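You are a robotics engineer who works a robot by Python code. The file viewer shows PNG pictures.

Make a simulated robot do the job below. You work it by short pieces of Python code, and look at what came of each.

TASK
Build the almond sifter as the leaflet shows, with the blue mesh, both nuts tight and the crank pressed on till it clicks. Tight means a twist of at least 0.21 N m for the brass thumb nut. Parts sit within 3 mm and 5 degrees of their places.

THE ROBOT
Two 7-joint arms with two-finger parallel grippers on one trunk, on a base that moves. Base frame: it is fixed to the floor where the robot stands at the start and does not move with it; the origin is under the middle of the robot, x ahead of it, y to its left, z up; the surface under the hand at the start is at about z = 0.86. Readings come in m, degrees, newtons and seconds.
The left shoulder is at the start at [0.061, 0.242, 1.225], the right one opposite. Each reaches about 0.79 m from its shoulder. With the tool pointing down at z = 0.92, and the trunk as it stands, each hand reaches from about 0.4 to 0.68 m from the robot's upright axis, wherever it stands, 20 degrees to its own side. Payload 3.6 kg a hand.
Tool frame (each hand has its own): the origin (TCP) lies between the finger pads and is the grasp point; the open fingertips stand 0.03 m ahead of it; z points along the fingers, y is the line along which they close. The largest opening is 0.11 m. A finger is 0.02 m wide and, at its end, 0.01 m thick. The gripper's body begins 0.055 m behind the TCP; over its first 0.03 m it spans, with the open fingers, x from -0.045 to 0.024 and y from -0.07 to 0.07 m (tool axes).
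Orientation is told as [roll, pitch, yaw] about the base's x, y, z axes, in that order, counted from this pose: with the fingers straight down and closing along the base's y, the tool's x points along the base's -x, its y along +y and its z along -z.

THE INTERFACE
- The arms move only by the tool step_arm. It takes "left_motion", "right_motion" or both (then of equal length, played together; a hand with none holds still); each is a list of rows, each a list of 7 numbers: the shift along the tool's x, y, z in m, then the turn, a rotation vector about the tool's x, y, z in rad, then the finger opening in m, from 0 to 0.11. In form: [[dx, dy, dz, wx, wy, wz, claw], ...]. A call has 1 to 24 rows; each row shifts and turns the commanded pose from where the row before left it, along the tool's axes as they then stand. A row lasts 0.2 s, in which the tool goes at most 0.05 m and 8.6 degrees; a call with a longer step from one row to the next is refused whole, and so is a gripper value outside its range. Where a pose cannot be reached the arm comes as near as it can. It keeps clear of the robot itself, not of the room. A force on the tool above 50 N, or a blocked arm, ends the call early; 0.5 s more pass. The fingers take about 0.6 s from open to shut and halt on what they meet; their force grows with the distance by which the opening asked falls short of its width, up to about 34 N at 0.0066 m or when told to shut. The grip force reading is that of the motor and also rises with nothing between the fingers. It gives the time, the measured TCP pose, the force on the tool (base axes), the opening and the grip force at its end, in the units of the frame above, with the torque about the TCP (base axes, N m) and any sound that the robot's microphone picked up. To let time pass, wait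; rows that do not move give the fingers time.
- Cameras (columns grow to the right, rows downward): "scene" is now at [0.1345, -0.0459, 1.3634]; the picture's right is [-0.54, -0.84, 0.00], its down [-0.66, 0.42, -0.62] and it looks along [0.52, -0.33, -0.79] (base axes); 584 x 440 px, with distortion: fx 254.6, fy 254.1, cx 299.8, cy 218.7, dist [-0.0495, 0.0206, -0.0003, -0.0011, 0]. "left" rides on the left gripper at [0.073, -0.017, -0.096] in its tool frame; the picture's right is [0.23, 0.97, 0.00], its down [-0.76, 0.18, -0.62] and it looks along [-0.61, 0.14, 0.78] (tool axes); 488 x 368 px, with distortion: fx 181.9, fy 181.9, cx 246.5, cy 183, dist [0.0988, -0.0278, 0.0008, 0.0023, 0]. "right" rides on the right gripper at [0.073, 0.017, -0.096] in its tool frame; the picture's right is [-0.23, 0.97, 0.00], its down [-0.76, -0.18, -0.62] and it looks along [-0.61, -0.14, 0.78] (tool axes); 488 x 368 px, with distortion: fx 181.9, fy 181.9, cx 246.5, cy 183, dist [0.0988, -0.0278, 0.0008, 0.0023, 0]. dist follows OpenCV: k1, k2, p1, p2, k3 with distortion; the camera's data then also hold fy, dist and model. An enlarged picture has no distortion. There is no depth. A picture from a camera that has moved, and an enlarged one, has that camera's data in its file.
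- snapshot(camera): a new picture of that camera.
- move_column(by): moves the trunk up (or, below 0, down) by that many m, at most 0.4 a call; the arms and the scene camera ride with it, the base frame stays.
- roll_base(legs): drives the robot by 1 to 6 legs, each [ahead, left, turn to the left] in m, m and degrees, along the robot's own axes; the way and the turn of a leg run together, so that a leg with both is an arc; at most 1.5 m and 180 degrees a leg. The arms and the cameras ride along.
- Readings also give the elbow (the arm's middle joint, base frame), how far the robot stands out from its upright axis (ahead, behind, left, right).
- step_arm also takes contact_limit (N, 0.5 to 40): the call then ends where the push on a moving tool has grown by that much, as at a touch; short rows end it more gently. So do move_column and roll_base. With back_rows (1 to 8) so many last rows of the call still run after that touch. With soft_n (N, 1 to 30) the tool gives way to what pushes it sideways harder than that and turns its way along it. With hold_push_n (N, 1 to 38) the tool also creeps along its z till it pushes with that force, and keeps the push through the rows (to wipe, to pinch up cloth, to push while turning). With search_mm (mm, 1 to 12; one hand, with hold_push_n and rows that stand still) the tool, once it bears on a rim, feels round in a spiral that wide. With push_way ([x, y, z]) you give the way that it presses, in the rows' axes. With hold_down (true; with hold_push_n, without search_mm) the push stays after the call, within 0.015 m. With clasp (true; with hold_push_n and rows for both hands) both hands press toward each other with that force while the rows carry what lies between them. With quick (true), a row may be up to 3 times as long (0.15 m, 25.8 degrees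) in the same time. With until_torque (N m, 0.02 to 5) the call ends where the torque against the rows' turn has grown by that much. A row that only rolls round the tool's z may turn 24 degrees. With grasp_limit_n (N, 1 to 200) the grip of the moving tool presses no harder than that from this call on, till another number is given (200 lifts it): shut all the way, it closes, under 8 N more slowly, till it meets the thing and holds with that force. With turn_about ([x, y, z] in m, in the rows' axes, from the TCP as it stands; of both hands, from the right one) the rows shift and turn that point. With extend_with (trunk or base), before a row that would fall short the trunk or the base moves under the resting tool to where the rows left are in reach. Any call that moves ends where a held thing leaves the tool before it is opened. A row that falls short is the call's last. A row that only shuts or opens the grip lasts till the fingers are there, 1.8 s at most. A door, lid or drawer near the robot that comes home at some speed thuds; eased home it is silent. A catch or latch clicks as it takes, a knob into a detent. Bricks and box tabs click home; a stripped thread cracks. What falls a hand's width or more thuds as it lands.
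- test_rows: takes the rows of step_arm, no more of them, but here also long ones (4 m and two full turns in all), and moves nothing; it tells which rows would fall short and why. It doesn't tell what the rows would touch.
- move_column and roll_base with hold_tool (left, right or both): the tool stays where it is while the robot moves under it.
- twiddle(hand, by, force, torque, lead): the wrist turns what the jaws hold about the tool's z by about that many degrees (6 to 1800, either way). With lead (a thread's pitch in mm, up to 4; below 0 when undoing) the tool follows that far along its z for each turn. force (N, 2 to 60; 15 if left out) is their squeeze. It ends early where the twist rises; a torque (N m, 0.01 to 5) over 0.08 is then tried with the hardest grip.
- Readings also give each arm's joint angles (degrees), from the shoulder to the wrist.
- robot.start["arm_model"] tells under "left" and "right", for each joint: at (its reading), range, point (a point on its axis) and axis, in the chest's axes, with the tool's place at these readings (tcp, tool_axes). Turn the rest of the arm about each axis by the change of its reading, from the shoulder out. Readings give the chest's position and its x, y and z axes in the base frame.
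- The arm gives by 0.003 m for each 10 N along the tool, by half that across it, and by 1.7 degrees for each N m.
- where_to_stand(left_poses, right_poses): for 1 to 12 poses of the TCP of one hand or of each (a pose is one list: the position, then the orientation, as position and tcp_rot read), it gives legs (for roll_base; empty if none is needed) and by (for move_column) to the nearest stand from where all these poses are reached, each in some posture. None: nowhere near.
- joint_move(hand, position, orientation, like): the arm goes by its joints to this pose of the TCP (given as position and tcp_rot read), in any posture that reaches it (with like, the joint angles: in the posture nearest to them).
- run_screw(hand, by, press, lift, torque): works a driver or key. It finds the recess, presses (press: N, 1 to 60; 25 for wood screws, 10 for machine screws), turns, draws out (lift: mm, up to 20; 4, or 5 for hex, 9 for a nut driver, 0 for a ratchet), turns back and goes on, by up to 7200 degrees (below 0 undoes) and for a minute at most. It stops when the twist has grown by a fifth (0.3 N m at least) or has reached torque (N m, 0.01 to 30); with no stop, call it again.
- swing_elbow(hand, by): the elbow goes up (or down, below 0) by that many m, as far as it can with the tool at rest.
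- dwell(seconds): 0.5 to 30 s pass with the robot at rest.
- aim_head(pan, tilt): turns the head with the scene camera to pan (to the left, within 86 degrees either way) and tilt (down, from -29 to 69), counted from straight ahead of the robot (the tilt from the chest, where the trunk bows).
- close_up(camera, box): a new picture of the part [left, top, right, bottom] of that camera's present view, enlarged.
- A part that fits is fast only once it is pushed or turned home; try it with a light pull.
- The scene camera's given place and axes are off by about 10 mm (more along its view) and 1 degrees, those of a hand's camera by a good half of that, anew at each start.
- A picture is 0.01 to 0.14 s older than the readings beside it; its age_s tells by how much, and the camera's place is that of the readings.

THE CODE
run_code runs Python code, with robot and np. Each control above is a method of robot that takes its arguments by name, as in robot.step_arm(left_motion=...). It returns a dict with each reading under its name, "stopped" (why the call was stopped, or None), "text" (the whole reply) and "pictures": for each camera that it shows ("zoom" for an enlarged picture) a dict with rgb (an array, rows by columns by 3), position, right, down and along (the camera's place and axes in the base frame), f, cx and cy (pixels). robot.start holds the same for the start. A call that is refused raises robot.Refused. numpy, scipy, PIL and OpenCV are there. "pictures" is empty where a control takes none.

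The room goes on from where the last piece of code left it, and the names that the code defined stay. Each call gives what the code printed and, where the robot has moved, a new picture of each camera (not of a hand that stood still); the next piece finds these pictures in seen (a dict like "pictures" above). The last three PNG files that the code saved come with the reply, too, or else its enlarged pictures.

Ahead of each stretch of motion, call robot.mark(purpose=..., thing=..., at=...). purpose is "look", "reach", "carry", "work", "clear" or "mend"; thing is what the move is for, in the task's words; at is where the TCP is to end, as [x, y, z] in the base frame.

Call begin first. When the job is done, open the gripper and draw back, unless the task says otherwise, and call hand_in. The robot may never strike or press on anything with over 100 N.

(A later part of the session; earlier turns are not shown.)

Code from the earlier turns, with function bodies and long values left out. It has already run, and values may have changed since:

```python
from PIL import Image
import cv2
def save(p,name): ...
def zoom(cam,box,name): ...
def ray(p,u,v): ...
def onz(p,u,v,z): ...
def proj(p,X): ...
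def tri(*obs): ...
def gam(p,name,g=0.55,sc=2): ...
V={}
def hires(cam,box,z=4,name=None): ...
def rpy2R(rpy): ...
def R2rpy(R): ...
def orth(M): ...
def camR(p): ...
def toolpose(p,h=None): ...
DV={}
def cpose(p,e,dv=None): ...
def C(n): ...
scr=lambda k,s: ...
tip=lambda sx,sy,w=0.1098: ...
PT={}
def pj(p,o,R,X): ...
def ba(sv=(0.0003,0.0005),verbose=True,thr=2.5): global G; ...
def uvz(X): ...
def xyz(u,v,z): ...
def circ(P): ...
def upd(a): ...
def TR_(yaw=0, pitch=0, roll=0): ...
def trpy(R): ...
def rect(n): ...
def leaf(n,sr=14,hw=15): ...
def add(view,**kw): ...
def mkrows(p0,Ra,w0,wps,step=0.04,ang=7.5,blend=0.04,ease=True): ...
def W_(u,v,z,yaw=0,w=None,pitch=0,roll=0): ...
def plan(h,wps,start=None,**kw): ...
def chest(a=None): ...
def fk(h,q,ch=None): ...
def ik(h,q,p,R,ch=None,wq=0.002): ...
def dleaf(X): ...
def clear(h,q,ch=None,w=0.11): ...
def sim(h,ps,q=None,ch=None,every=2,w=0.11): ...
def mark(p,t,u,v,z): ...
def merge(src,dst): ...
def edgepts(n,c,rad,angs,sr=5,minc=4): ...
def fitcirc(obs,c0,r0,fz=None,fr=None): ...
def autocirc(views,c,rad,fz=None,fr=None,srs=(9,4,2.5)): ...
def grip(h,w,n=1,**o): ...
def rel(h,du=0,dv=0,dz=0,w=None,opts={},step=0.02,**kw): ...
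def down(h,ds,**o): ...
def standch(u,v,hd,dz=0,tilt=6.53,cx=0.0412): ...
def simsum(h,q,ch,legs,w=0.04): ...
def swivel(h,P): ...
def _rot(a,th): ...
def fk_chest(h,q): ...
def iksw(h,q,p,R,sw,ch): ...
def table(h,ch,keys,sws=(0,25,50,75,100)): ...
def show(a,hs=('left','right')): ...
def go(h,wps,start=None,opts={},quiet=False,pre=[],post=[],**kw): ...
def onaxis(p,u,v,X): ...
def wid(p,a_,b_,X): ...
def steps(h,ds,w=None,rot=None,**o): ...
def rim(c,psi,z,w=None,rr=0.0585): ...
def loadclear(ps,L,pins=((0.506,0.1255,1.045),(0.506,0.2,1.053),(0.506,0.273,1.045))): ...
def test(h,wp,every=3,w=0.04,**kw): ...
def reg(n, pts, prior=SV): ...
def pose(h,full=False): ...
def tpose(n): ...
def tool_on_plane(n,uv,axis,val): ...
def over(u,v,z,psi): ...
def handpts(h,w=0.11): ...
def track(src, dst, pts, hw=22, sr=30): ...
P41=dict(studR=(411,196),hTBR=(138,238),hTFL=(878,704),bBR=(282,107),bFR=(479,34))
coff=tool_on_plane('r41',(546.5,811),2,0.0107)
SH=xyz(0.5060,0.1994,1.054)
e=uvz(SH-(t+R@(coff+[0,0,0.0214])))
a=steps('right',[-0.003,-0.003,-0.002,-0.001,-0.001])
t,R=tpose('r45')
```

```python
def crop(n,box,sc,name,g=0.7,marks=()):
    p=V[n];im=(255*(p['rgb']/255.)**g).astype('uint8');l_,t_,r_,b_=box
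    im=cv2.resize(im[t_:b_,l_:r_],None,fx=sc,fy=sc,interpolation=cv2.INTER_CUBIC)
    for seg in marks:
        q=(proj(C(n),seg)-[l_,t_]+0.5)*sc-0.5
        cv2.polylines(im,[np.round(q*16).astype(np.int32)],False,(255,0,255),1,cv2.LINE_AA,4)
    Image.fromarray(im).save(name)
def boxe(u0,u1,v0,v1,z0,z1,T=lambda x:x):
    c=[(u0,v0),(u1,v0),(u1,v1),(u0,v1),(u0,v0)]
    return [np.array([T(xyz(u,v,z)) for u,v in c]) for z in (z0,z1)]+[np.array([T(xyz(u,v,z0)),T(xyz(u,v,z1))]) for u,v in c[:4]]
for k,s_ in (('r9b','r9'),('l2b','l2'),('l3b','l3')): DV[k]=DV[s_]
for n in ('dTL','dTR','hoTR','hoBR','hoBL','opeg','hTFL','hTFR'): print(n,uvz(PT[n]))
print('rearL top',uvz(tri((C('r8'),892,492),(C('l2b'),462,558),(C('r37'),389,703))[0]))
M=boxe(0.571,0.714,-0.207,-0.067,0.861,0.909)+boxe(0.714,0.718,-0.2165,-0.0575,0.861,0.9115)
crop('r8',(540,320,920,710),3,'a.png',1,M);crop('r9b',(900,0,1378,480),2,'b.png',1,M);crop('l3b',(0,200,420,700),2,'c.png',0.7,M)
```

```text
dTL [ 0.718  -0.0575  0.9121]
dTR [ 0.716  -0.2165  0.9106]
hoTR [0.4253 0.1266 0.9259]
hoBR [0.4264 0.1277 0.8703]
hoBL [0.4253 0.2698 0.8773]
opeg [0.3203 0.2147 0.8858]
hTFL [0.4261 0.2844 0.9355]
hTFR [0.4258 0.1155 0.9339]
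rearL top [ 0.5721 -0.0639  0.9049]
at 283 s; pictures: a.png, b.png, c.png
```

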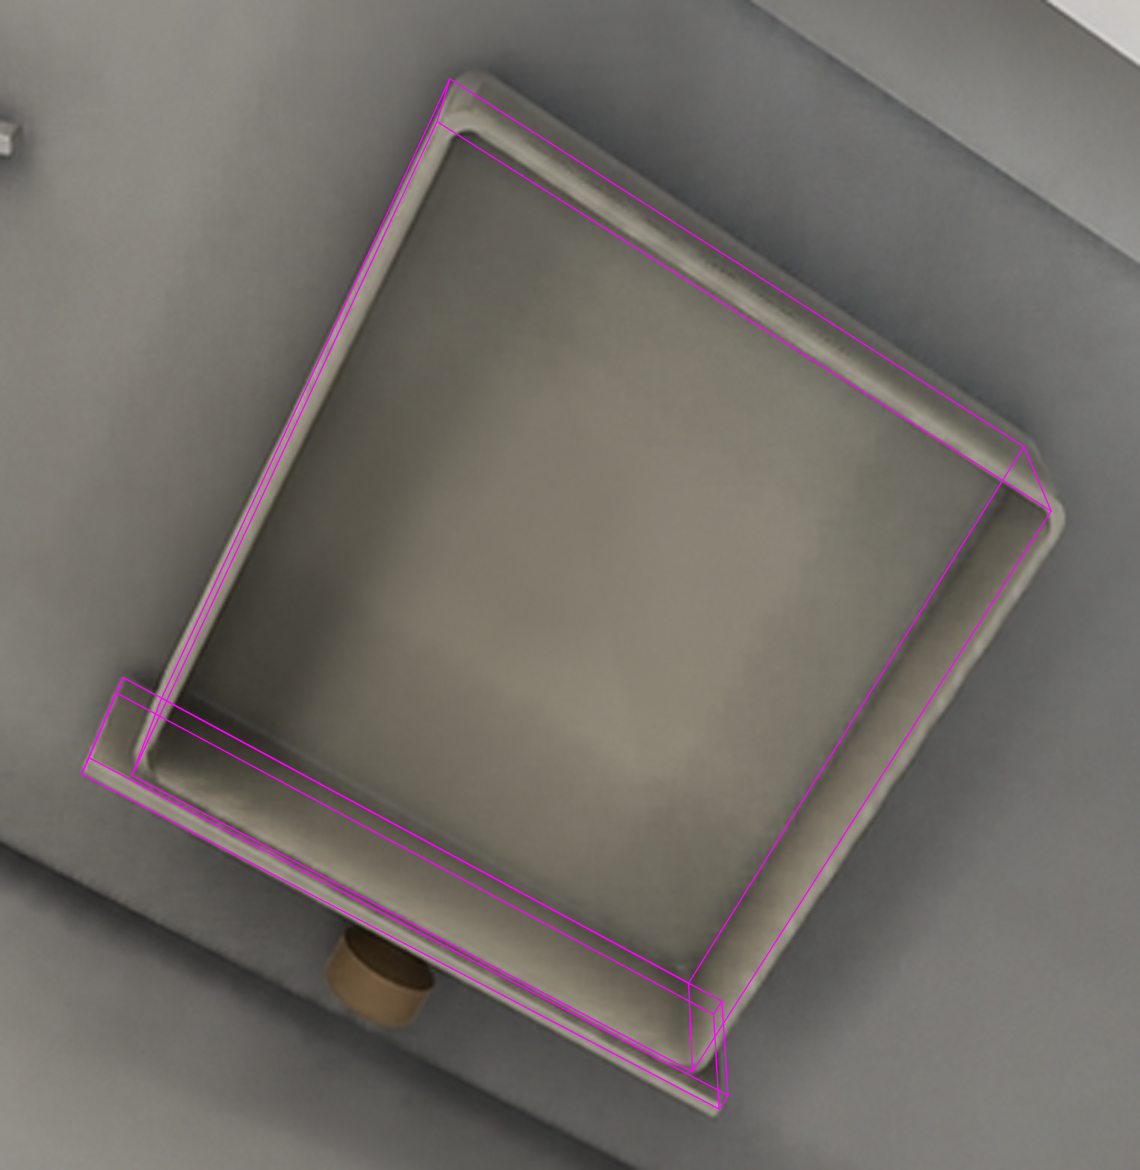

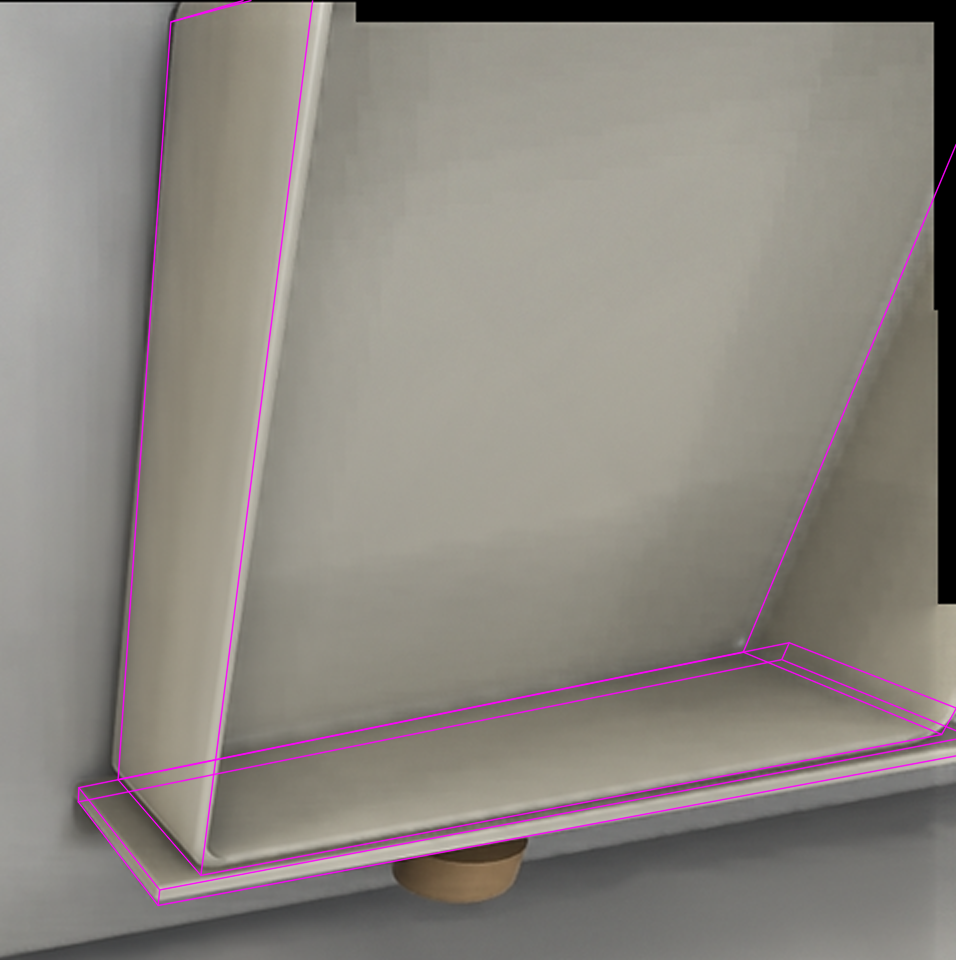

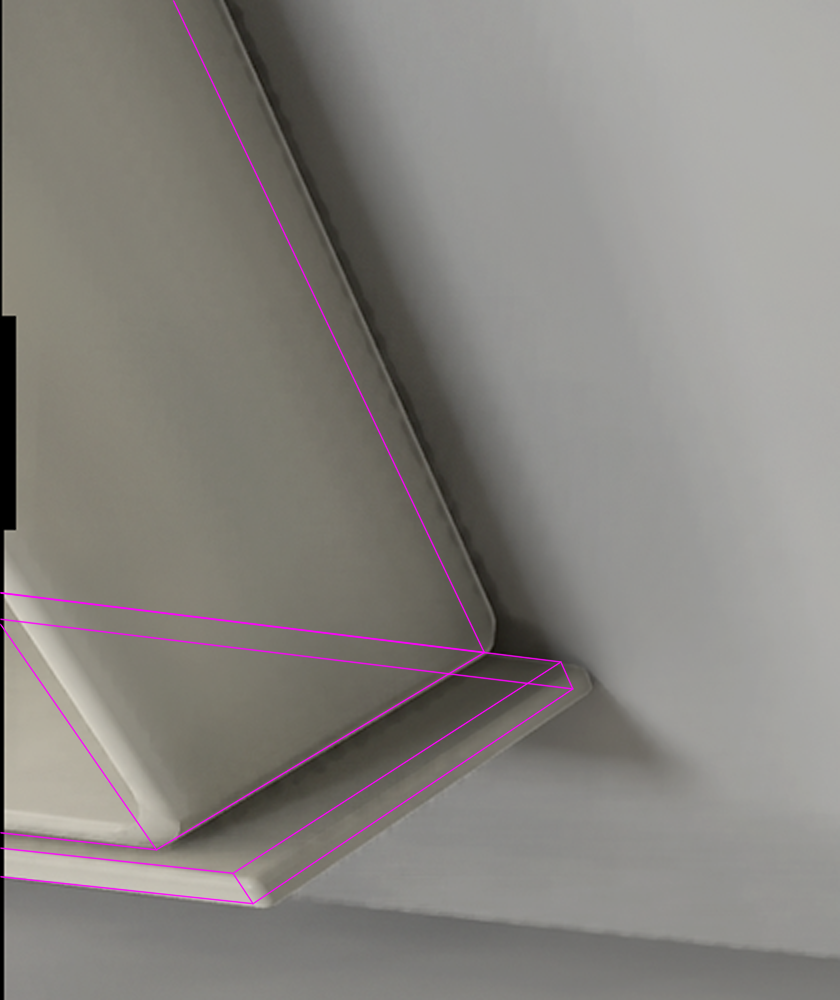

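```python
def vline(*obs):
    Am=[];b=[]
    for n,u,v in obs:
        o,d=ray(C(n),u,v);nn=np.array([-d[1],d[0]]);nn/=np.linalg.norm(nn);Am.append(nn);b.append(nn@o[:2])
    x=np.linalg.lstsq(np.array(Am),np.array(b),rcond=None)[0];return uvz(np.r_[x,0]),(np.array(Am)@x-b).round(4)
print('corner',vline(('l2',1005,506),('l2',1400,915),('r26',279,511),('r26',8,832),('r35',235,498),('r35',8,612),('r31',185,375),('s8',10,290)))
print('floor line',uvz(onz(C('r29'),789,346,0)),uvz(onz(C('r29'),961,45,0)),uvz(onz(C('r26'),279,511,0)),uvz(onz(C('l2'),1005,506,0)))
M=[np.array([xyz(0.426,v,z) for v,z in [(0.126,0.8695),(0.274,0.8695),(0.274,0.9265),(0.126,0.9265),(0.126,0.8695)]]),np.array([xyz(0.426,v,z) for v,z in [(0.1155,0.8615),(0.2844,0.8615),(0.2844,0.9345),(0.1155,0.9345),(0.1155,0.8615)]])]
crop('s0',(170,700,690,920),3,'a.png',0.55,M);crop('s1',(290,290,620,510),4,'b.png',0.55,M);crop('l13',(120,0,484,220),4,'c.png',0.55,M)
table('right',chest(),dict(pick=W_(0.7145,-0.163,0.911,90),hi=W_(0.69,-0.163,1.1,90),in0=W_(0.272,0.226,0.945,270),in1=W_(0.385,0.226,0.92,270)),sws=(30,45,60,75,90,105))
```

```text
corner (array([0.7762, 0.6361, 0.    ]), array([ 0.0002, -0.0001, -0.0029,  0.0002,  0.0014,  0.0024, -0.0029,
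        0.0017]))
floor line [0.7753 0.2971 0.    ] [0.7765 0.5779 0.    ] [0.7742 0.6385 0.    ] [0.7787 0.6387 0.    ]
pick
    30  [  73.   43. -139.   32.  159.  -56.  -58.] margin 5 clr 0.073
    45  [  68.   46. -122.   32.  143.  -60.  -53.] margin 21 clr 0.067
    60  [  63.   47. -104.   32.  128.  -65.  -49.] margin 30 clr 0.06
    75  [ 57.  48. -85.  32. 115. -70. -46.] margin 30 clr 0.05
    90  [ 51.  47. -66.  32. 102. -75. -44.] margin 30 clr 0.04
    105  [ 47.  45. -48.  32.  90. -80. -44.] margin 30 clr 0.029
hi
    30  [ 127.   50. -176.   76.  153.  -55.  -43.] margin -29 clr 0.211
    45  [ 124.   59. -162.   76.  139.  -64.  -33.] margin -15 clr 0.207
    60  [ 115.   66. -142.   76.  129.  -75.  -24.] margin 5 clr 0.198
    75  [  95.   72. -111.   76.  121.  -87.  -18.] margin 36 clr 0.181
    90  [ 66.  72. -71.  76. 114. -99. -13.] margin 50 clr 0.153
    105  [  45.   67.  -40.   76.  109. -112.   -9.] margin 52 clr 0.113
in0
    30  [  96.  -20. -152.   75.  133.  -37. -144.] margin -5 clr 0.196
    45  [  91.  -12. -142.   75.  119.  -47. -135.] margin 5 clr 0.176
    60  [  85.   -6. -130.   75.  109.  -58. -129.] margin 17 clr 0.153
    75  [  78.   -1. -119.   75.  101.  -70. -126.] margin 22 clr 0.131
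    90  [  69.    2. -106.   75.   95.  -81. -124.] margin 25 clr 0.104
    105  [  61.    4.  -94.   75.   88.  -92. -124.] margin 27 clr 0.084
in1
    30  [  88.  -10. -155.   58.  144.  -43. -167.] margin -8 clr 0.111
    45  [  84.   -4. -142.   58.  128.  -50. -159.] margin 5 clr 0.098
    60  [  79.    1. -129.   58.  116.  -59. -153.] margin 18 clr 0.084
    75  [  73.    5. -115.   58.  106.  -68. -150.] margin 22 clr 0.072
    90  [  67.    7. -101.   58.   96.  -77. -148.] margin 24 clr 0.063
    105  [  59.    7.  -87.   58.   88.  -86. -148.] margin 24 clr 0.059
at 283 s; pictures: a.png, b.png, c.png
```

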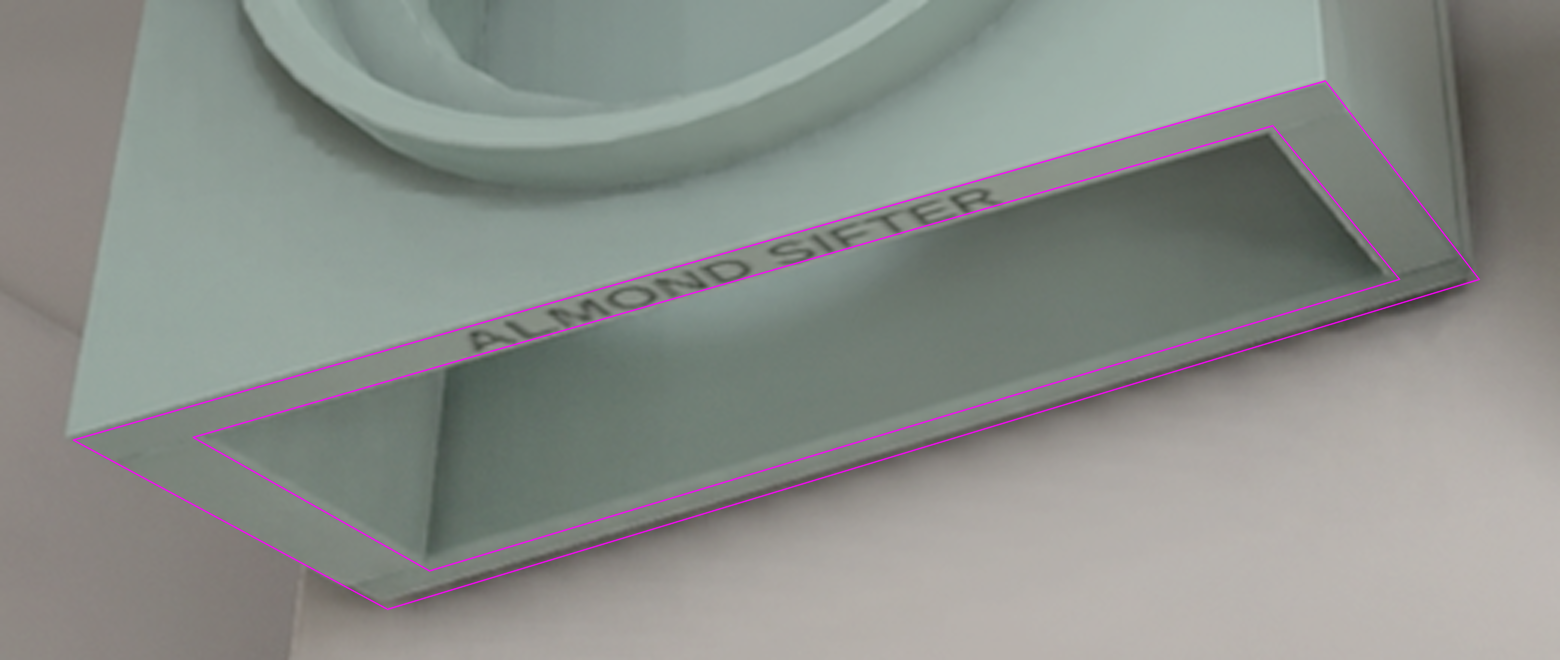

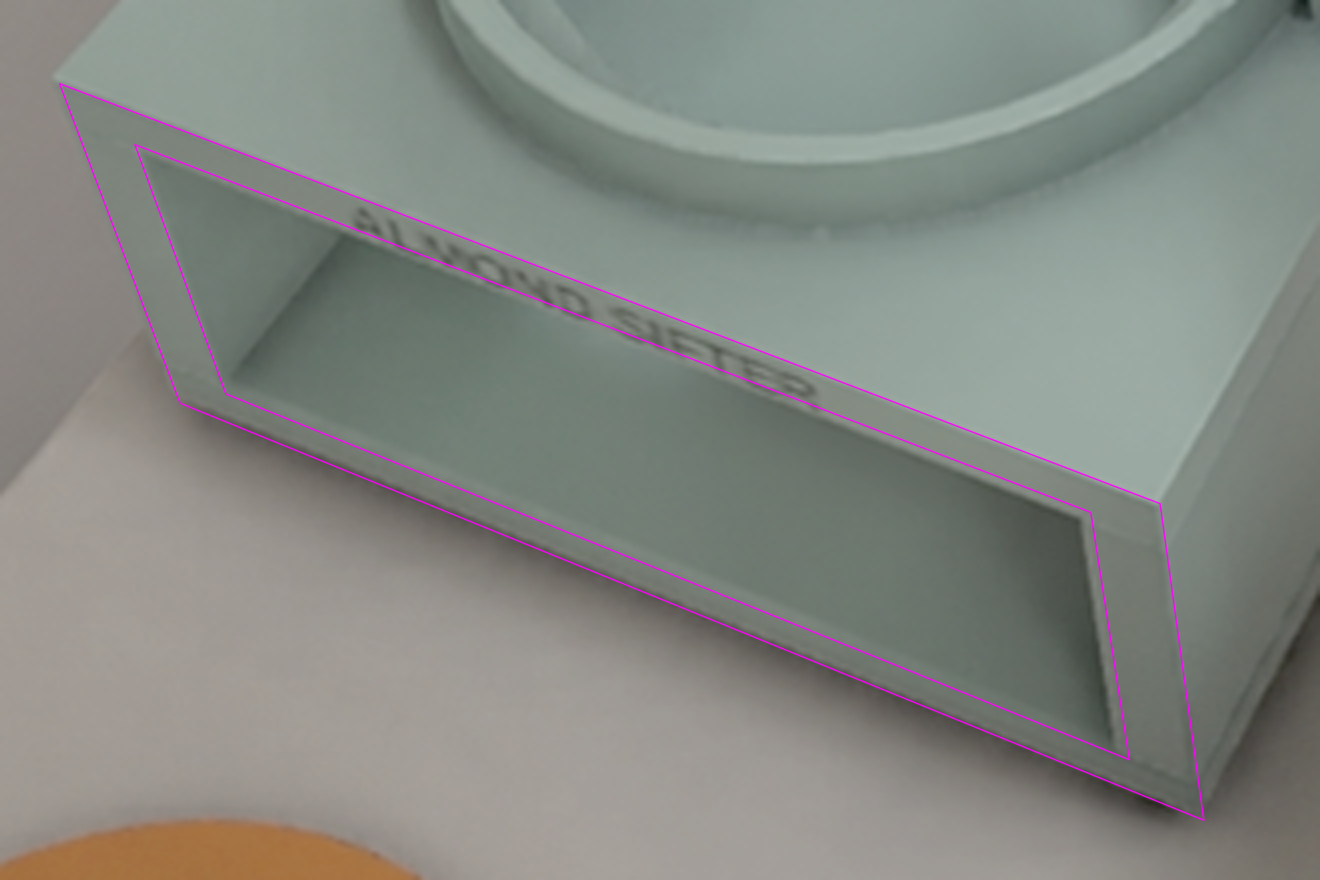

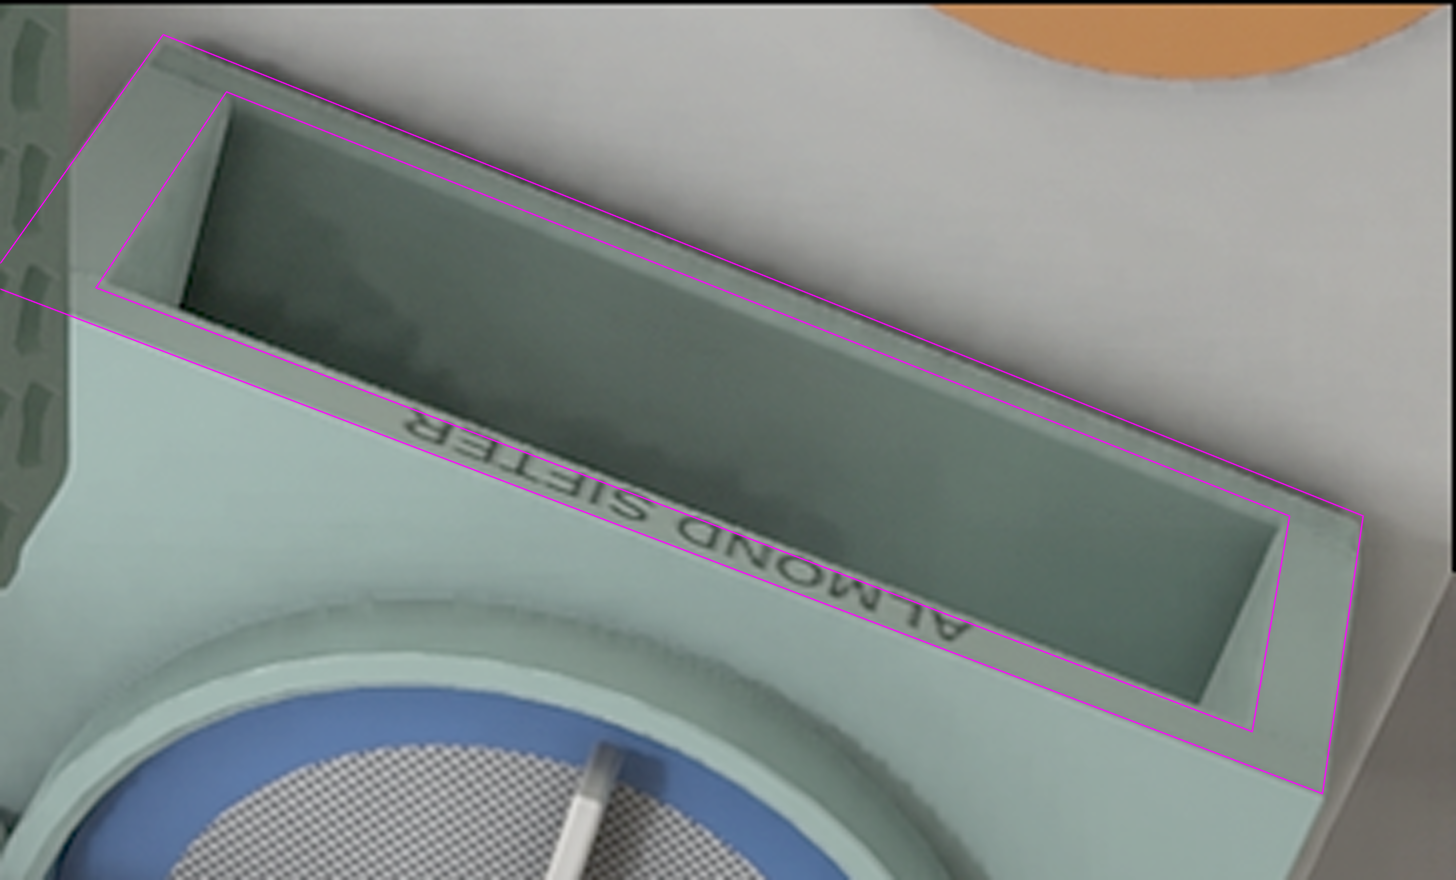

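```python
wpR=[W_(0.5055,0.2,1.145,88),W_(0.61,0.10,1.18,89),W_(0.675,-0.12,1.13,89.4),W_(0.70,-0.163,1.04,89.4),W_(0.705,-0.163,0.965,89.4)]
back=[W_(0.7145,-0.163,0.911,89.4),W_(0.705,-0.163,1.0,89.4),W_(0.70,-0.14,1.2,95),W_(0.55,0.02,1.22,170),W_(0.33,0.17,1.2,250),W_(0.268,0.226,1.08,270),W_(0.268,0.226,0.925,270),W_(0.385,0.226,0.922,270)]
test('right',wpR+back,step=0.048,blend=0.05,w=0.03,every=2)
wpL=[W_(0.30,0.215,1.08,10,0.04),W_(0.3205,0.2147,0.94,10)]
test('left',wpL+[W_(0.3205,0.2147,0.897,10),W_(0.318,0.22,1.0,10),W_(0.24,0.45,1.17,10)],step=0.048,every=2)
```

```text
0 [0.505 0.2   1.098] 0.0 [  73.   21.  -74.   68.  107. -112.   36.] elb [ 0.46 -0.09  1.29] {'up': 0.112, 'fore': 0.117, 'wr': 0.112, 'hand': 0.07, 'wall': 0.213}
2 [0.54  0.167 1.156] 0.0 [  79.   28.  -73.   72.  116. -119.   36.] elb [ 0.48 -0.12  1.32] {'up': 0.142, 'fore': 0.149, 'wr': 0.135, 'hand': 0.098, 'wall': 0.179}
4 [0.602 0.101 1.174] 0.0 [  79.   38.  -70.   72.  119. -122.   27.] elb [ 0.5  -0.17  1.33] {'up': 0.15, 'fore': 0.157, 'wr': 0.151, 'hand': 0.093, 'wall': 0.116}
6 [0.635 0.015 1.161] 0.0 [  74.   51.  -67.   79.  118. -120.   19.] elb [ 0.5  -0.24  1.32] {'up': 0.144, 'fore': 0.151, 'wr': 0.158, 'hand': 0.12, 'wall': 0.084}
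8 [ 0.662 -0.075  1.14 ] 0.0 [  68.   63.  -63.   81.  116. -114.    7.] elb [ 0.49 -0.31  1.32] {'up': 0.142, 'fore': 0.149, 'wr': 0.165, 'hand': 0.137, 'wall': 0.057}
10 [ 0.686 -0.14   1.089] 0.0 [  59.   68.  -62.   76.  111. -102.   -9.] elb [ 0.48 -0.34  1.31] {'up': 0.133, 'fore': 0.136, 'wr': 0.162, 'hand': 0.143, 'wall': 0.032}
12 [ 0.703 -0.163  1.   ] 0.0 [ 51.  62. -62.  61. 104. -88. -24.] elb [ 0.47 -0.32  1.28] {'up': 0.099, 'fore': 0.09, 'wr': 0.164, 'hand': 0.159, 'wall': 0.016}
14 [ 0.713 -0.163  0.925] 0.0 [ 50.  50. -62.  39. 100. -78. -39.] elb [ 0.47 -0.26  1.24] {'up': 0.06, 'fore': 0.046, 'wr': 0.174, 'hand': 0.192, 'wall': 0.006}
16 [ 0.705 -0.161  1.011] 0.0 [ 53.  62. -63.  62. 105. -90. -23.] elb [ 0.47 -0.32  1.28] {'up': 0.103, 'fore': 0.096, 'wr': 0.167, 'hand': 0.161, 'wall': 0.014}
18 [ 0.702 -0.151  1.106] 0.0 [  62.   68.  -62.   72.  113. -105.  -14.] elb [ 0.48 -0.33  1.32] {'up': 0.139, 'fore': 0.144, 'wr': 0.183, 'hand': 0.161, 'wall': 0.016}
20 [ 0.696 -0.137  1.189] 0.0 [  73.   68.  -62.   75.  122. -121.   -6.] elb [ 0.48 -0.33  1.34] {'up': 0.165, 'fore': 0.172, 'wr': 0.222, 'hand': 0.183, 'wall': 0.021}
22 [ 0.67  -0.108  1.204] 0.0 [  74.   67.  -62.   82.  126. -125.  -10.] elb [ 0.49 -0.33  1.34] {'up': 0.167, 'fore': 0.174, 'wr': 0.213, 'hand': 0.161, 'wall': 0.044}
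24 [ 0.64  -0.076  1.208] 0.0 [  74.   66.  -62.   89.  128. -128.  -16.] elb [ 0.49 -0.32  1.34] {'up': 0.164, 'fore': 0.171, 'wr': 0.197, 'hand': 0.135, 'wall': 0.075}
26 [ 0.61  -0.044  1.212] 0.0 [  75.   63.  -62.   94.  130. -130.  -22.] elb [ 0.49 -0.3   1.34] {'up': 0.161, 'fore': 0.168, 'wr': 0.183, 'hand': 0.113, 'wall': 0.087}
28 [ 0.58  -0.012  1.216] 0.0 [  75.   59.  -62.   97.  132. -133.  -28.] elb [ 0.5  -0.28  1.34] {'up': 0.158, 'fore': 0.165, 'wr': 0.173, 'hand': 0.095, 'wall': 0.102}
30 [0.549 0.019 1.219] 0.0 [  76.   54.  -62.  100.  133. -135.  -33.] elb [ 0.5  -0.26  1.33] {'up': 0.154, 'fore': 0.161, 'wr': 0.165, 'hand': 0.08, 'wall': 0.125}
32 [0.509 0.048 1.216] 0.0 [  75.   49.  -62.  104.  135. -137.  -39.] elb [ 0.5  -0.23  1.32] {'up': 0.147, 'fore': 0.154, 'wr': 0.154, 'hand': 0.065, 'wall': 0.16}
34 [0.468 0.076 1.213] 0.0 [  75.   43.  -62.  107.  135. -139.  -44.] elb [ 0.5  -0.2   1.32] {'up': 0.138, 'fore': 0.145, 'wr': 0.151, 'hand': 0.06, 'wall': 0.197}
36 [0.427 0.104 1.209] 0.0 [  74.   37.  -63.  108.  136. -141.  -50.] elb [ 0.49 -0.16  1.31] {'up': 0.129, 'fore': 0.136, 'wr': 0.159, 'hand': 0.071, 'wall': 0.242}
38 [0.386 0.132 1.205] 0.0 [  74.   29.  -64.  108.  136. -144.  -56.] elb [ 0.48 -0.12  1.3 ] {'up': 0.12, 'fore': 0.127, 'wr': 0.178, 'hand': 0.109, 'wall': 0.294}
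40 [0.345 0.16  1.201] 0.0 [  72.   21.  -64.  106.  136. -147.  -63.] elb [ 0.46 -0.08  1.29] {'up': 0.112, 'fore': 0.119, 'wr': 0.205, 'hand': 0.151, 'wall': 0.352}
42 [0.305 0.193 1.151] 0.0 [  62.   10.  -62.  101.  127. -152.  -74.] elb [ 0.42 -0.05  1.23] {'up': 0.077, 'fore': 0.084, 'wr': 0.214, 'hand': 0.179, 'wall': 0.411}
44 [0.272 0.223 1.069] 0.0 [  45.   -1.  -55.   91.  102. -153.  -98.] elb [ 0.34 -0.04  1.16] {'up': 0.096, 'fore': 0.103, 'wr': 0.219, 'hand': 0.194, 'wall': 0.447}
46 [0.268 0.226 0.975] 0.0 [  39.   -2.  -58.   80.   75. -126. -123.] elb [ 0.31 -0.06  1.14] {'up': 0.102, 'fore': 0.109, 'wr': 0.187, 'hand': 0.168, 'wall': 0.451}
48 [0.313 0.226 0.924] 0.0 [  40.    0.  -59.   68.   67. -110. -139.] elb [ 0.33 -0.06  1.14] {'up': 0.094, 'fore': 0.1, 'wr': 0.145, 'hand': 0.135, 'wall': 0.406}
50 [0.385 0.226 0.922] 0.0 [  45.    3.  -56.   59.   68. -104. -151.] elb [ 0.35 -0.06  1.16] {'up': 0.082, 'fore': 0.065, 'wr': 0.119, 'hand': 0.116, 'wall': 0.334}
51 every row is in reach
0 [0.206 0.238 1.288] 0.0 [ 122.   28. -104.  115.  144.  -96.   79.] elb [-0.03  0.4   1.51] {'up': 0.618, 'fore': 0.438, 'wr': 0.381, 'hand': 0.332, 'wall': 0.518}
2 [0.244 0.229 1.204] 0.0 [ 110.   21. -107.  110.  129.  -89.   79.] elb [0.02 0.39 1.46] {'up': 0.6, 'fore': 0.353, 'wr': 0.302, 'hand': 0.262, 'wall': 0.48}
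4 [0.282 0.219 1.119] 0.0 [  99.   13. -110.   99.  118.  -84.   76.] elb [0.06 0.38 1.4 ] {'up': 0.547, 'fore': 0.271, 'wr': 0.23, 'hand': 0.195, 'wall': 0.442}
6 [0.307 0.215 1.031] 0.0 [  87.    7. -113.   86.  109.  -79.   70.] elb [0.08 0.35 1.34] {'up': 0.489, 'fore': 0.208, 'wr': 0.175, 'hand': 0.148, 'wall': 0.417}
8 [0.32  0.215 0.939] 0.0 [  75.    1. -115.   70.  101.  -72.   62.] elb [0.09 0.32 1.27] {'up': 0.436, 'fore': 0.165, 'wr': 0.137, 'hand': 0.114, 'wall': 0.405}
10 [0.319 0.217 0.948] 0.0 [  76.    2. -115.   71.  102.  -72.   62.] elb [0.09 0.33 1.28] {'up': 0.442, 'fore': 0.17, 'wr': 0.142, 'hand': 0.118, 'wall': 0.405}
12 [0.307 0.252 1.023] 0.0 [  86.   10. -113.   83.  109.  -78.   64.] elb [0.07 0.37 1.33] {'up': 0.502, 'fore': 0.228, 'wr': 0.199, 'hand': 0.173, 'wall': 0.417}
14 [0.283 0.324 1.077] 0.0 [  92.   21. -111.   88.  115.  -82.   57.] elb [0.02 0.4  1.37] {'up': 0.569, 'fore': 0.314, 'wr': 0.285, 'hand': 0.26, 'wall': 0.442}
16 [0.258 0.396 1.13 ] 0.0 [  97.   30. -109.   86.  122.  -89.   48.] elb [-0.02  0.42  1.39] {'up': 0.604, 'fore': 0.402, 'wr': 0.371, 'hand': 0.346, 'wall': 0.466}
18 [0.24 0.45 1.17] 0.0 [ 101.   34. -107.   82.  128.  -95.   41.] elb [-0.04  0.43  1.41] {'up': 0.614, 'fore': 0.469, 'wr': 0.436, 'hand': 0.411, 'wall': 0.484}
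19 every row is in reach
at 283 s; pictures: scene
```

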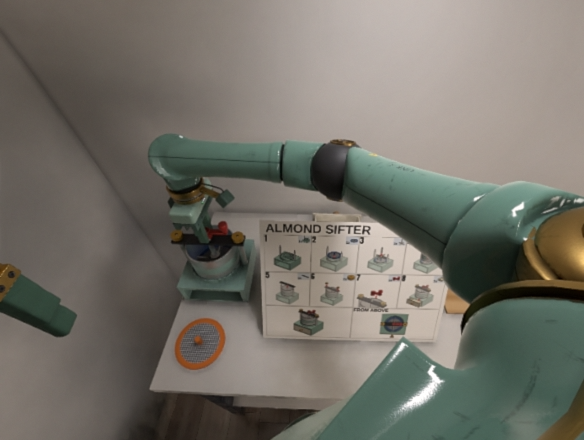

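```python
p=hires('scene',[0,0,584,440],2,'s46');gam(p,'s46.png',0.7,1)
p=hires('left',[100,90,300,250],4,'l46');gam(p,'l46.png',0.7,1)
print({k:uvz(v).round(4) for k,v in PT.items()})
print([ (uvz(a).round(3),trpy(b).round(1),c) for a,b,c in wpR]);print([ (uvz(a).round(3),trpy(b).round(1),c) for a,b,c in wpL])
```

```text
{'BL': array([0.3371, 0.0627, 0.8638]), 'iBL': array([0.3403, 0.0534, 0.8712]), 'BR': array([ 0.3368, -0.3572,  0.8637]), 'iBR': array([ 0.3403, -0.3485,  0.8703]), 'TR': array([ 0.4873, -0.3576,  1.1237]), 'iTR': array([ 0.4711, -0.3485,  1.0973]), 'c2r0': array([ 0.3405, -0.1473,  0.8713]), 'c2r1': array([ 0.3838, -0.1476,  0.9463]), 'c2r2': array([ 0.4275, -0.1477,  1.0224]), 'c2r3': array([ 0.4714, -0.1476,  1.097 ]), 'c0r1': array([0.3837, 0.0529, 0.9457]), 'c0r2': array([0.4279, 0.0528, 1.0218]), 'c1r1': array([ 0.3842, -0.0467,  0.9465]), 'c3r1': array([ 0.384 , -0.248 ,  0.9467]), 'c3r2': array([ 0.4274, -0.2483,  1.0224]), 'hTFR': array([0.4258, 0.1155, 0.9339]), 'hBFR': array([0.4252, 0.1166, 0.8657]), 'hTBR': array([0.5851, 0.1149, 0.9344]), 'hoTR': array([0.4253, 0.1266, 0.9259]), 'trayFR': array([ 0.4095, -0.5312,  0.8639]), 'nutR': array([ 0.4483, -0.5022,  0.8814]), 'opeg': array([0.3203, 0.2147, 0.8858]), 'f0': array([ 0.4756, -0.1378,  1.1054]), 'f1': array([ 0.4767, -0.0882,  1.1072]), 'f2': array([ 0.3805, -0.2009,  0.9401]), 'f3': array([ 0.4649, -0.2542,  1.0863]), 'f4': array([ 0.4256, -0.0524,  1.0185]), 'f5': array([ 0.4211, -0.2541,  1.0106]), 'f6': array([ 0.3805, -0.1703,  0.9402]), 'f7': array([ 0.4257, -0.1537,  1.0187]), 'f8': array([ 0.4142, -0.084 ,  0.9988]), 'f9': array([ 0.4003, -0.1974,  0.9746]), 'f10': array([ 0.4642, -0.225 ,  1.085 ]), 'f11': array([ 0.464 , -0.3258,  1.0848]), 'f12': array([ 0.4205, -0.3259,  1.009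 ]), 'f13': array([ 0.4095, -0.1101,  0.9905]), 'f14': array([ 0.4201, -0.225 ,  1.009 ]), 'f15': array([ 0.3781, -0.0583,  0.9362]), 'f16': array([ 0.4506, -0.2024,  1.0617]), 'f17': array([ 0.409 , -0.0117,  0.9899]), 'f18': array([0.4138, 0.0189, 0.9982]), 'f19': array([ 0.3956, -0.2717,  0.9661]), 'f20': array([ 0.4755, -0.1663,  1.1048]), 'f21': array([ 0.3768, -0.0251,  0.9341]), 'f22': array([ 0.3969, -0.1567,  0.9686]), 'f23': array([ 0.4526, -0.1111,  1.0654]), 'f24': array([ 0.4135, -0.2848,  0.9973]), 'f25': array([ 0.3875, -0.2984,  0.952 ]), 'f26': array([ 0.3752, -0.2763,  0.9306]), 'f27': array([ 0.3457, -0.2482,  0.8796]), 'f29': array([ 0.4565, -0.2852,  1.0719]), 'f30': array([0.4366, 0.0303, 1.0378]), 'f31': array([ 0.3482, -0.2763,  0.8838]), 'f32': array([ 0.348 , -0.22  ,  0.8836]), 'f33': array([ 0.4053, -0.3159,  0.9828]), 'f34': array([ 0.3506, -0.0139,  0.8884]), 'f35': array([ 0.4313, -0.0023,  1.0286]), 'hTFL': array([0.4261, 0.2844, 0.9355]), 'hTBL': array([0.5857, 0.2847, 0.9342]), 'studL': array([0.5057, 0.2735, 1.0445]), 'studR': array([0.5054, 0.1257, 1.0443]), 'postL': array([0.5051, 0.2735, 1.0252]), 'postR': array([0.5047, 0.1256, 1.0254]), 'hoTL': array([0.4229, 0.2674, 0.9322]), 'hoBL': array([0.4253, 0.2698, 0.8773]), 'hoBR': array([0.4264, 0.1277, 0.8703]), 'rtop': array([ 0.6416, -0.3279,  0.9725]), 'nutL': array([ 0.459 , -0.4387,  0.8815]), 'trayFL': array([ 0.4096, -0.4118,  0.8648]), 'bar0': array([ 0.5781, -0.4658,  0.8867]), 'hub': array([ 0.5148, -0.4453,  0.8928]), 'ck': array([ 0.5176, -0.4953,  0.9067]), 'bpeg': array([0.6787, 0.1103, 0.8846]), 'bar1': array([ 0.6518, -0.4662,  0.8867]), 'bar2': array([ 0.7261, -0.4665,  0.8867]), 'peg': array([0.5058, 0.1993, 0.9606]), 'dTL': array([ 0.718 , -0.0575,  0.9121]), 'dTR': array([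 0.716 , -0.2165,  0.9106]), 'TL': array([0.4864, 0.062 , 1.1238]), 'bR': array([0.5066, 0.1446, 0.9828]), 'bF': array([0.4537, 0.1974, 0.9829]), 'bB': array([0.5601, 0.1984, 0.9807]), 'bL': array([0.5076, 0.2508, 0.9825]), 'shaft': array([0.5062, 0.1995, 1.0539]), 'barA': array([ 0.5644, -0.4518,  0.8862]), 'barB': array([ 0.5642, -0.4796,  0.8871]), 'barA0': array([ 0.5642, -0.4516,  0.8783]), 'h0': array([0.507 , 0.1272, 1.0685]), 'hc': array([0.521 , 0.1133, 1.0687]), 'trayC': array([ 0.4091, -0.4116,  0.8654]), 'bBR': array([0.5206, 0.1121, 1.0318]), 'n2': array([0.5058, 0.1264, 1.0661]), 'bFR': array([0.4922, 0.1123, 1.0324]), 'hubT': array([ 0.5196, -0.4473,  0.8889])}
[(array([0.505, 0.2  , 1.145]), array([ 0.,  0., 88.]), None), (array([0.61, 0.1 , 1.18]), array([ 0.,  0., 89.]), None), (array([ 0.675, -0.12 ,  1.13 ]), array([ 0. ,  0. , 89.4]), None), (array([ 0.7  , -0.163,  1.04 ]), array([ 0. ,  0. , 89.4]), None), (array([ 0.705, -0.163,  0.965]), array([ 0. ,  0. , 89.4]), None)]
[(array([0.3  , 0.215, 1.08 ]), array([ 0.,  0., 10.]), 0.04), (array([0.32 , 0.215, 0.94 ]), array([ 0.,  0., 10.]), None)]
at 283 s; pictures: s46.png, l46.png
```

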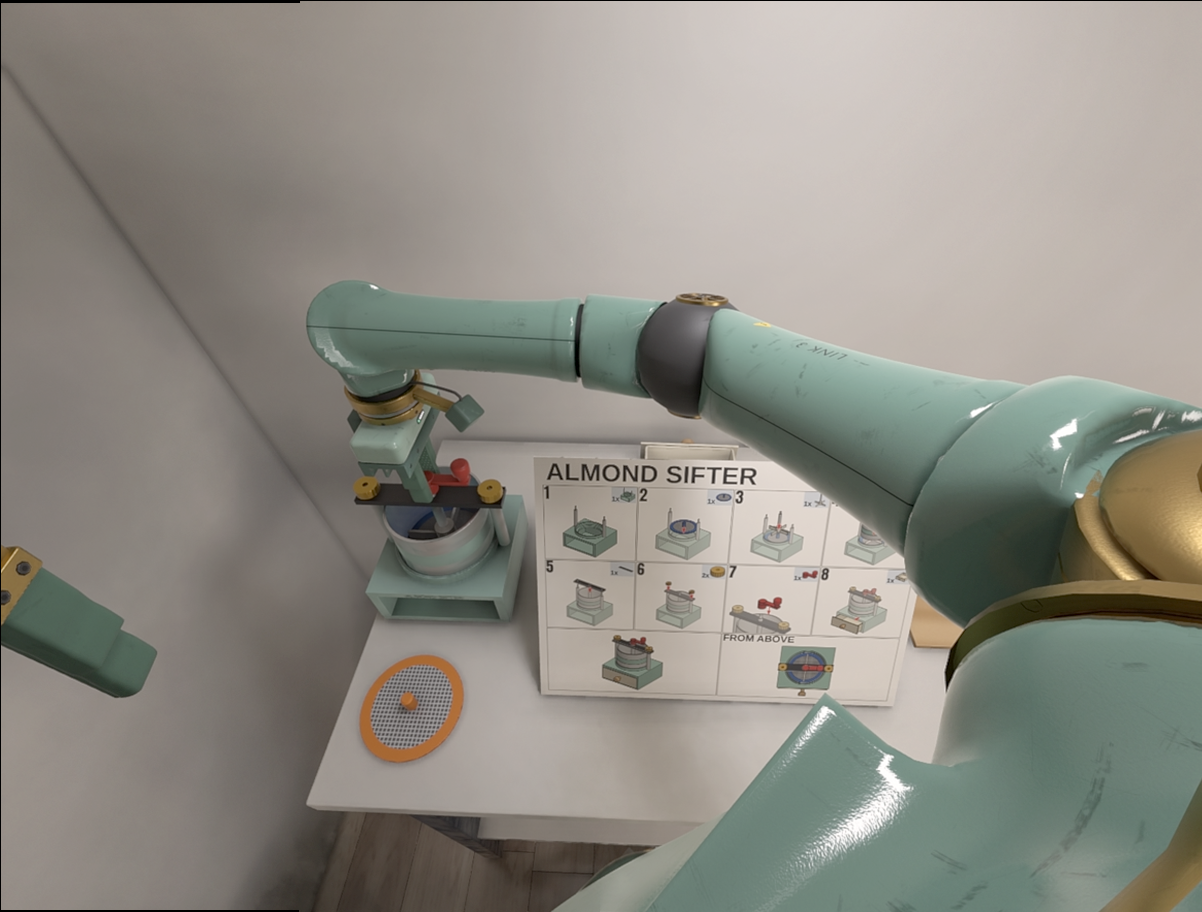

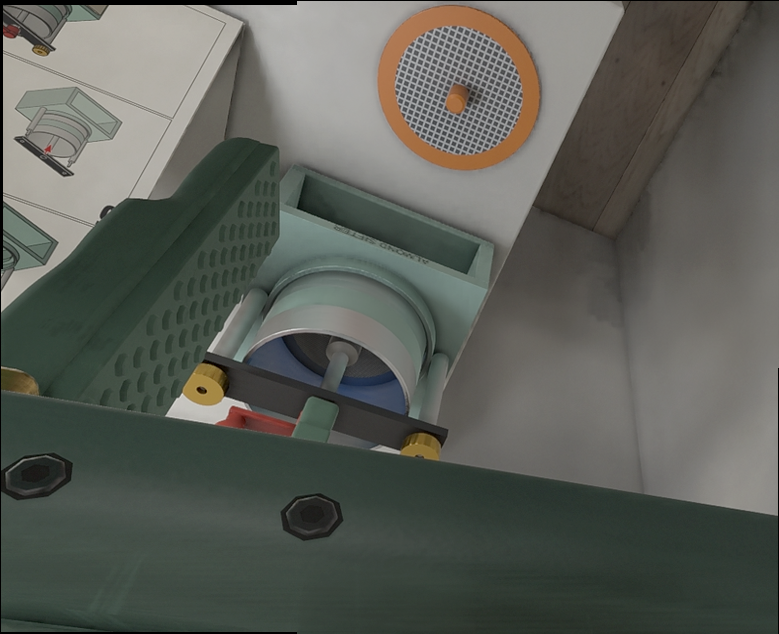

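```python
mark('clear','crank',0.5055,0.2,1.145)
a=grip('right',0.036);show(a,('right',))
mark('reach','drawer',0.705,-0.163,0.975)
wpR=[W_(0.5055,0.2,1.145,88),W_(0.61,0.10,1.18,89,0.03),W_(0.675,-0.12,1.13,89.4),W_(0.70,-0.163,1.04,89.4),W_(0.703,-0.163,0.975,89.4)]
if test('right',wpR,every=3,w=0.036,blend=0.03):
    a=go('right',wpR,blend=0.03)
    p=hires('right',[110,0,380,225],4,'r47');gam(p,'r47.png',0.7,1)
    p=hires('scene',[160,195,290,320],6,'s47');gam(p,'s47.png',0.7,1)
```

```text
t 284.0 ["right joints allow a turn about the tool's z of: [140.0, -200.0]"]
right cam/read/fk [0.5048 0.1989 1.0745][ 0.3  0.1 87.8] [0.5056 0.199  1.0737][ 0.3 -0.1 87.8] [0.5052 0.1982 1.0742][ 0.3 -0.  87.8]
   F [ 0.2 -0.6  0.8] T [0.   0.   0.03] w 0.0362 0.1 elbow [ 0.461 -0.088  1.274] q [70.9, 20.9, -73.5, 66.4, 104.2, -109.3, 33.1]
0 [0.505 0.199 1.094] 0.0 [  73.   21.  -74.   68.  107. -112.   35.] elb [ 0.46 -0.09  1.29] {'up': 0.11, 'fore': 0.114, 'wr': 0.109, 'hand': 0.066, 'wall': 0.212}
3 [0.551 0.156 1.16 ] 0.0 [  79.   30.  -72.   72.  117. -120.   35.] elb [ 0.49 -0.12  1.32] {'up': 0.143, 'fore': 0.15, 'wr': 0.135, 'hand': 0.09, 'wall': 0.167}
6 [0.619 0.069 1.173] 0.0 [  78.   43.  -68.   74.  119. -122.   24.] elb [ 0.5  -0.19  1.33] {'up': 0.149, 'fore': 0.156, 'wr': 0.157, 'hand': 0.102, 'wall': 0.099}
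9 [ 0.651 -0.04   1.148] 0.0 [  70.   58.  -64.   81.  117. -117.   12.] elb [ 0.49 -0.28  1.32] {'up': 0.141, 'fore': 0.148, 'wr': 0.162, 'hand': 0.133, 'wall': 0.067}
12 [ 0.683 -0.133  1.102] 0.0 [  61.   68.  -62.   77.  112. -105.   -6.] elb [ 0.48 -0.33  1.31] {'up': 0.136, 'fore': 0.141, 'wr': 0.164, 'hand': 0.142, 'wall': 0.036}
15 [ 0.702 -0.163  0.994] 0.0 [ 51.  61. -62.  61. 103. -87. -25.] elb [ 0.47 -0.31  1.27] {'up': 0.096, 'fore': 0.086, 'wr': 0.164, 'hand': 0.159, 'wall': 0.017}
16 [ 0.703 -0.163  0.975] 0.0 [ 50.  59. -62.  57. 102. -85. -27.] elb [ 0.47 -0.31  1.26] {'up': 0.086, 'fore': 0.074, 'wr': 0.164, 'hand': 0.164, 'wall': 0.016}
17 every row is in reach
t 288.0 ["right joints allow a turn about the tool's z of: [200.0, -140.0]"]
right cam/read/fk [ 0.7056 -0.1606  0.9753][-0.4 -0.1 89.9] [ 0.7051 -0.162   0.9759][-0.4 -0.2 89.9] [ 0.7049 -0.1608  0.9764][-0.4 -0.1 89.9]
   F [-0.1  0.1  0.9] T [ 0.01 -0.01 -0.01] w 0.0301 0.0 elbow [ 0.472 -0.306  1.262] q [48.9, 58.8, -60.0, 57.0, 101.1, -85.1, -27.5]
at 288 s; pictures: scene, right, r47.png, s47.png
```

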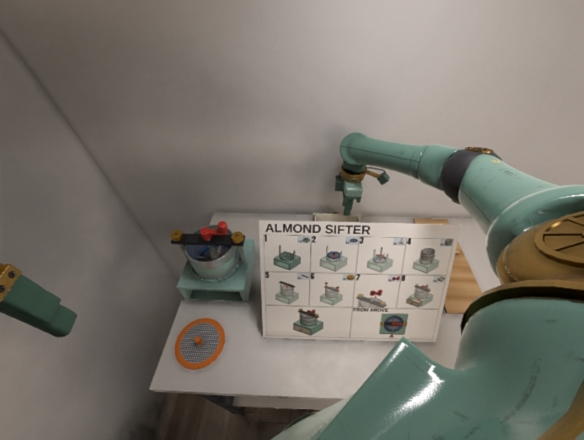

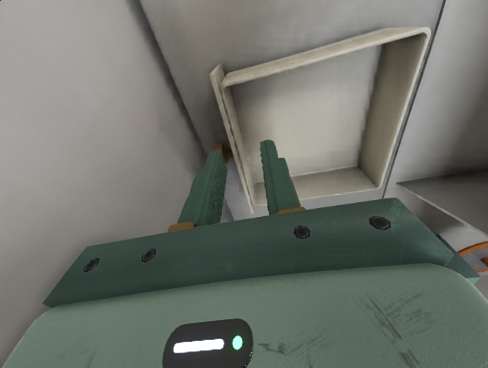

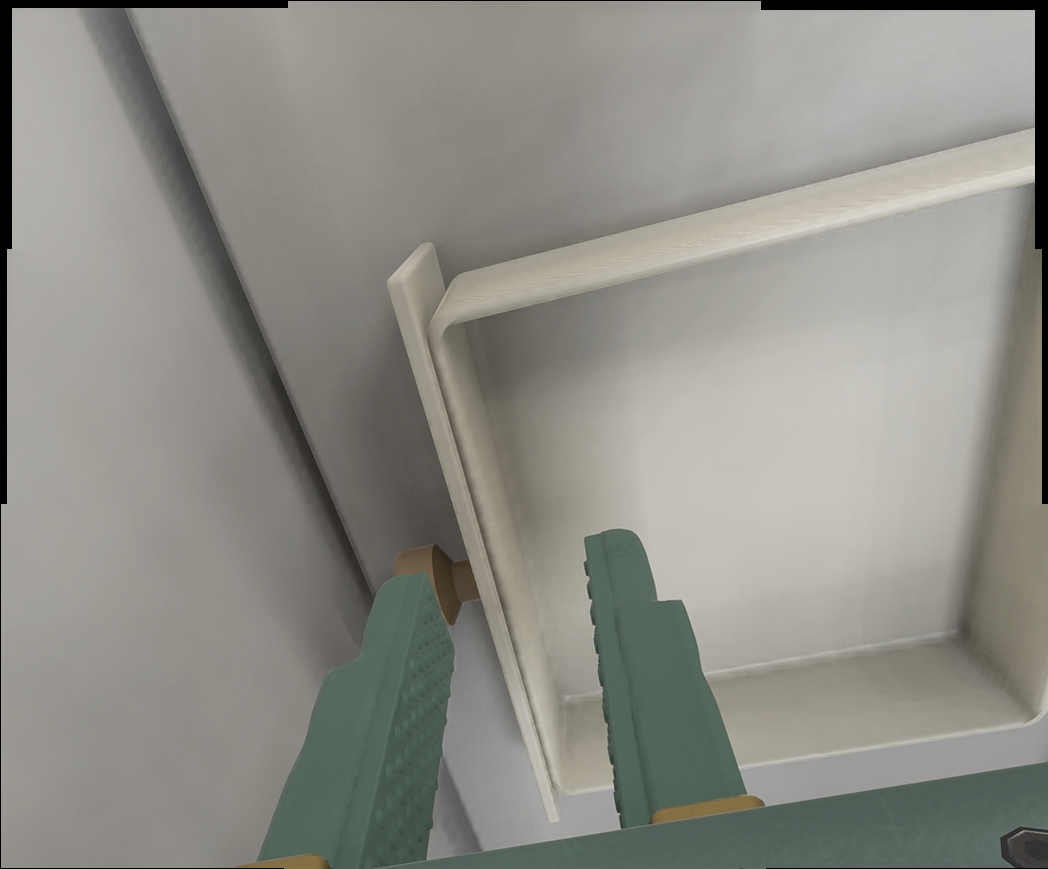

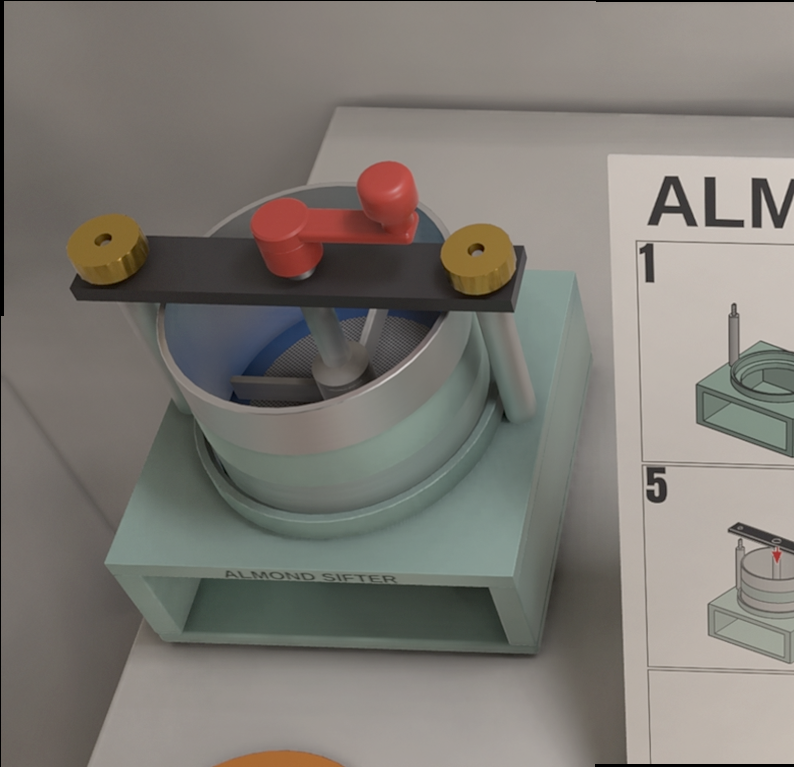

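```python
p=hires('right',[190,10,445,225],4,'r48');gam(p,'r48.png',1.0,1)
p=hires('scene',[300,150,397,230],6,'s48');gam(p,'s48.png',0.8,2)
c=C('r47')
for nm,(x,y),z in [('plate top outer near',(388,283),0.9115),('plate top inner near',(399,281),0.9115),('plate top outer far',(552,821),0.9115),('plate inner far',(559,820),0.9115),('plate bottom outer',(421,244),0.862),('plate bottom inner',(433,242),0.862),('table edge a',(126,10),0.861),('table edge b',(373,592),0.861)]:
    print(nm,uvz(onz(c,x,y,z)).round(4))
print(uvz(c['position']))
```

```text
plate top outer near [ 0.7183 -0.2156  0.9115]
plate top inner near [ 0.7161 -0.2155  0.9115]
plate top outer far [ 0.7202 -0.0581  0.9115]
plate inner far [ 0.7179 -0.058   0.9115]
plate bottom outer [ 0.7176 -0.2164  0.862 ]
plate bottom inner [ 0.7146 -0.2161  0.862 ]
table edge a [ 0.7649 -0.2709  0.861 ]
table edge b [ 0.7652 -0.1263  0.861 ]
[ 0.6851 -0.233   1.0726]
at 288 s; pictures: r48.png, s48.png
```

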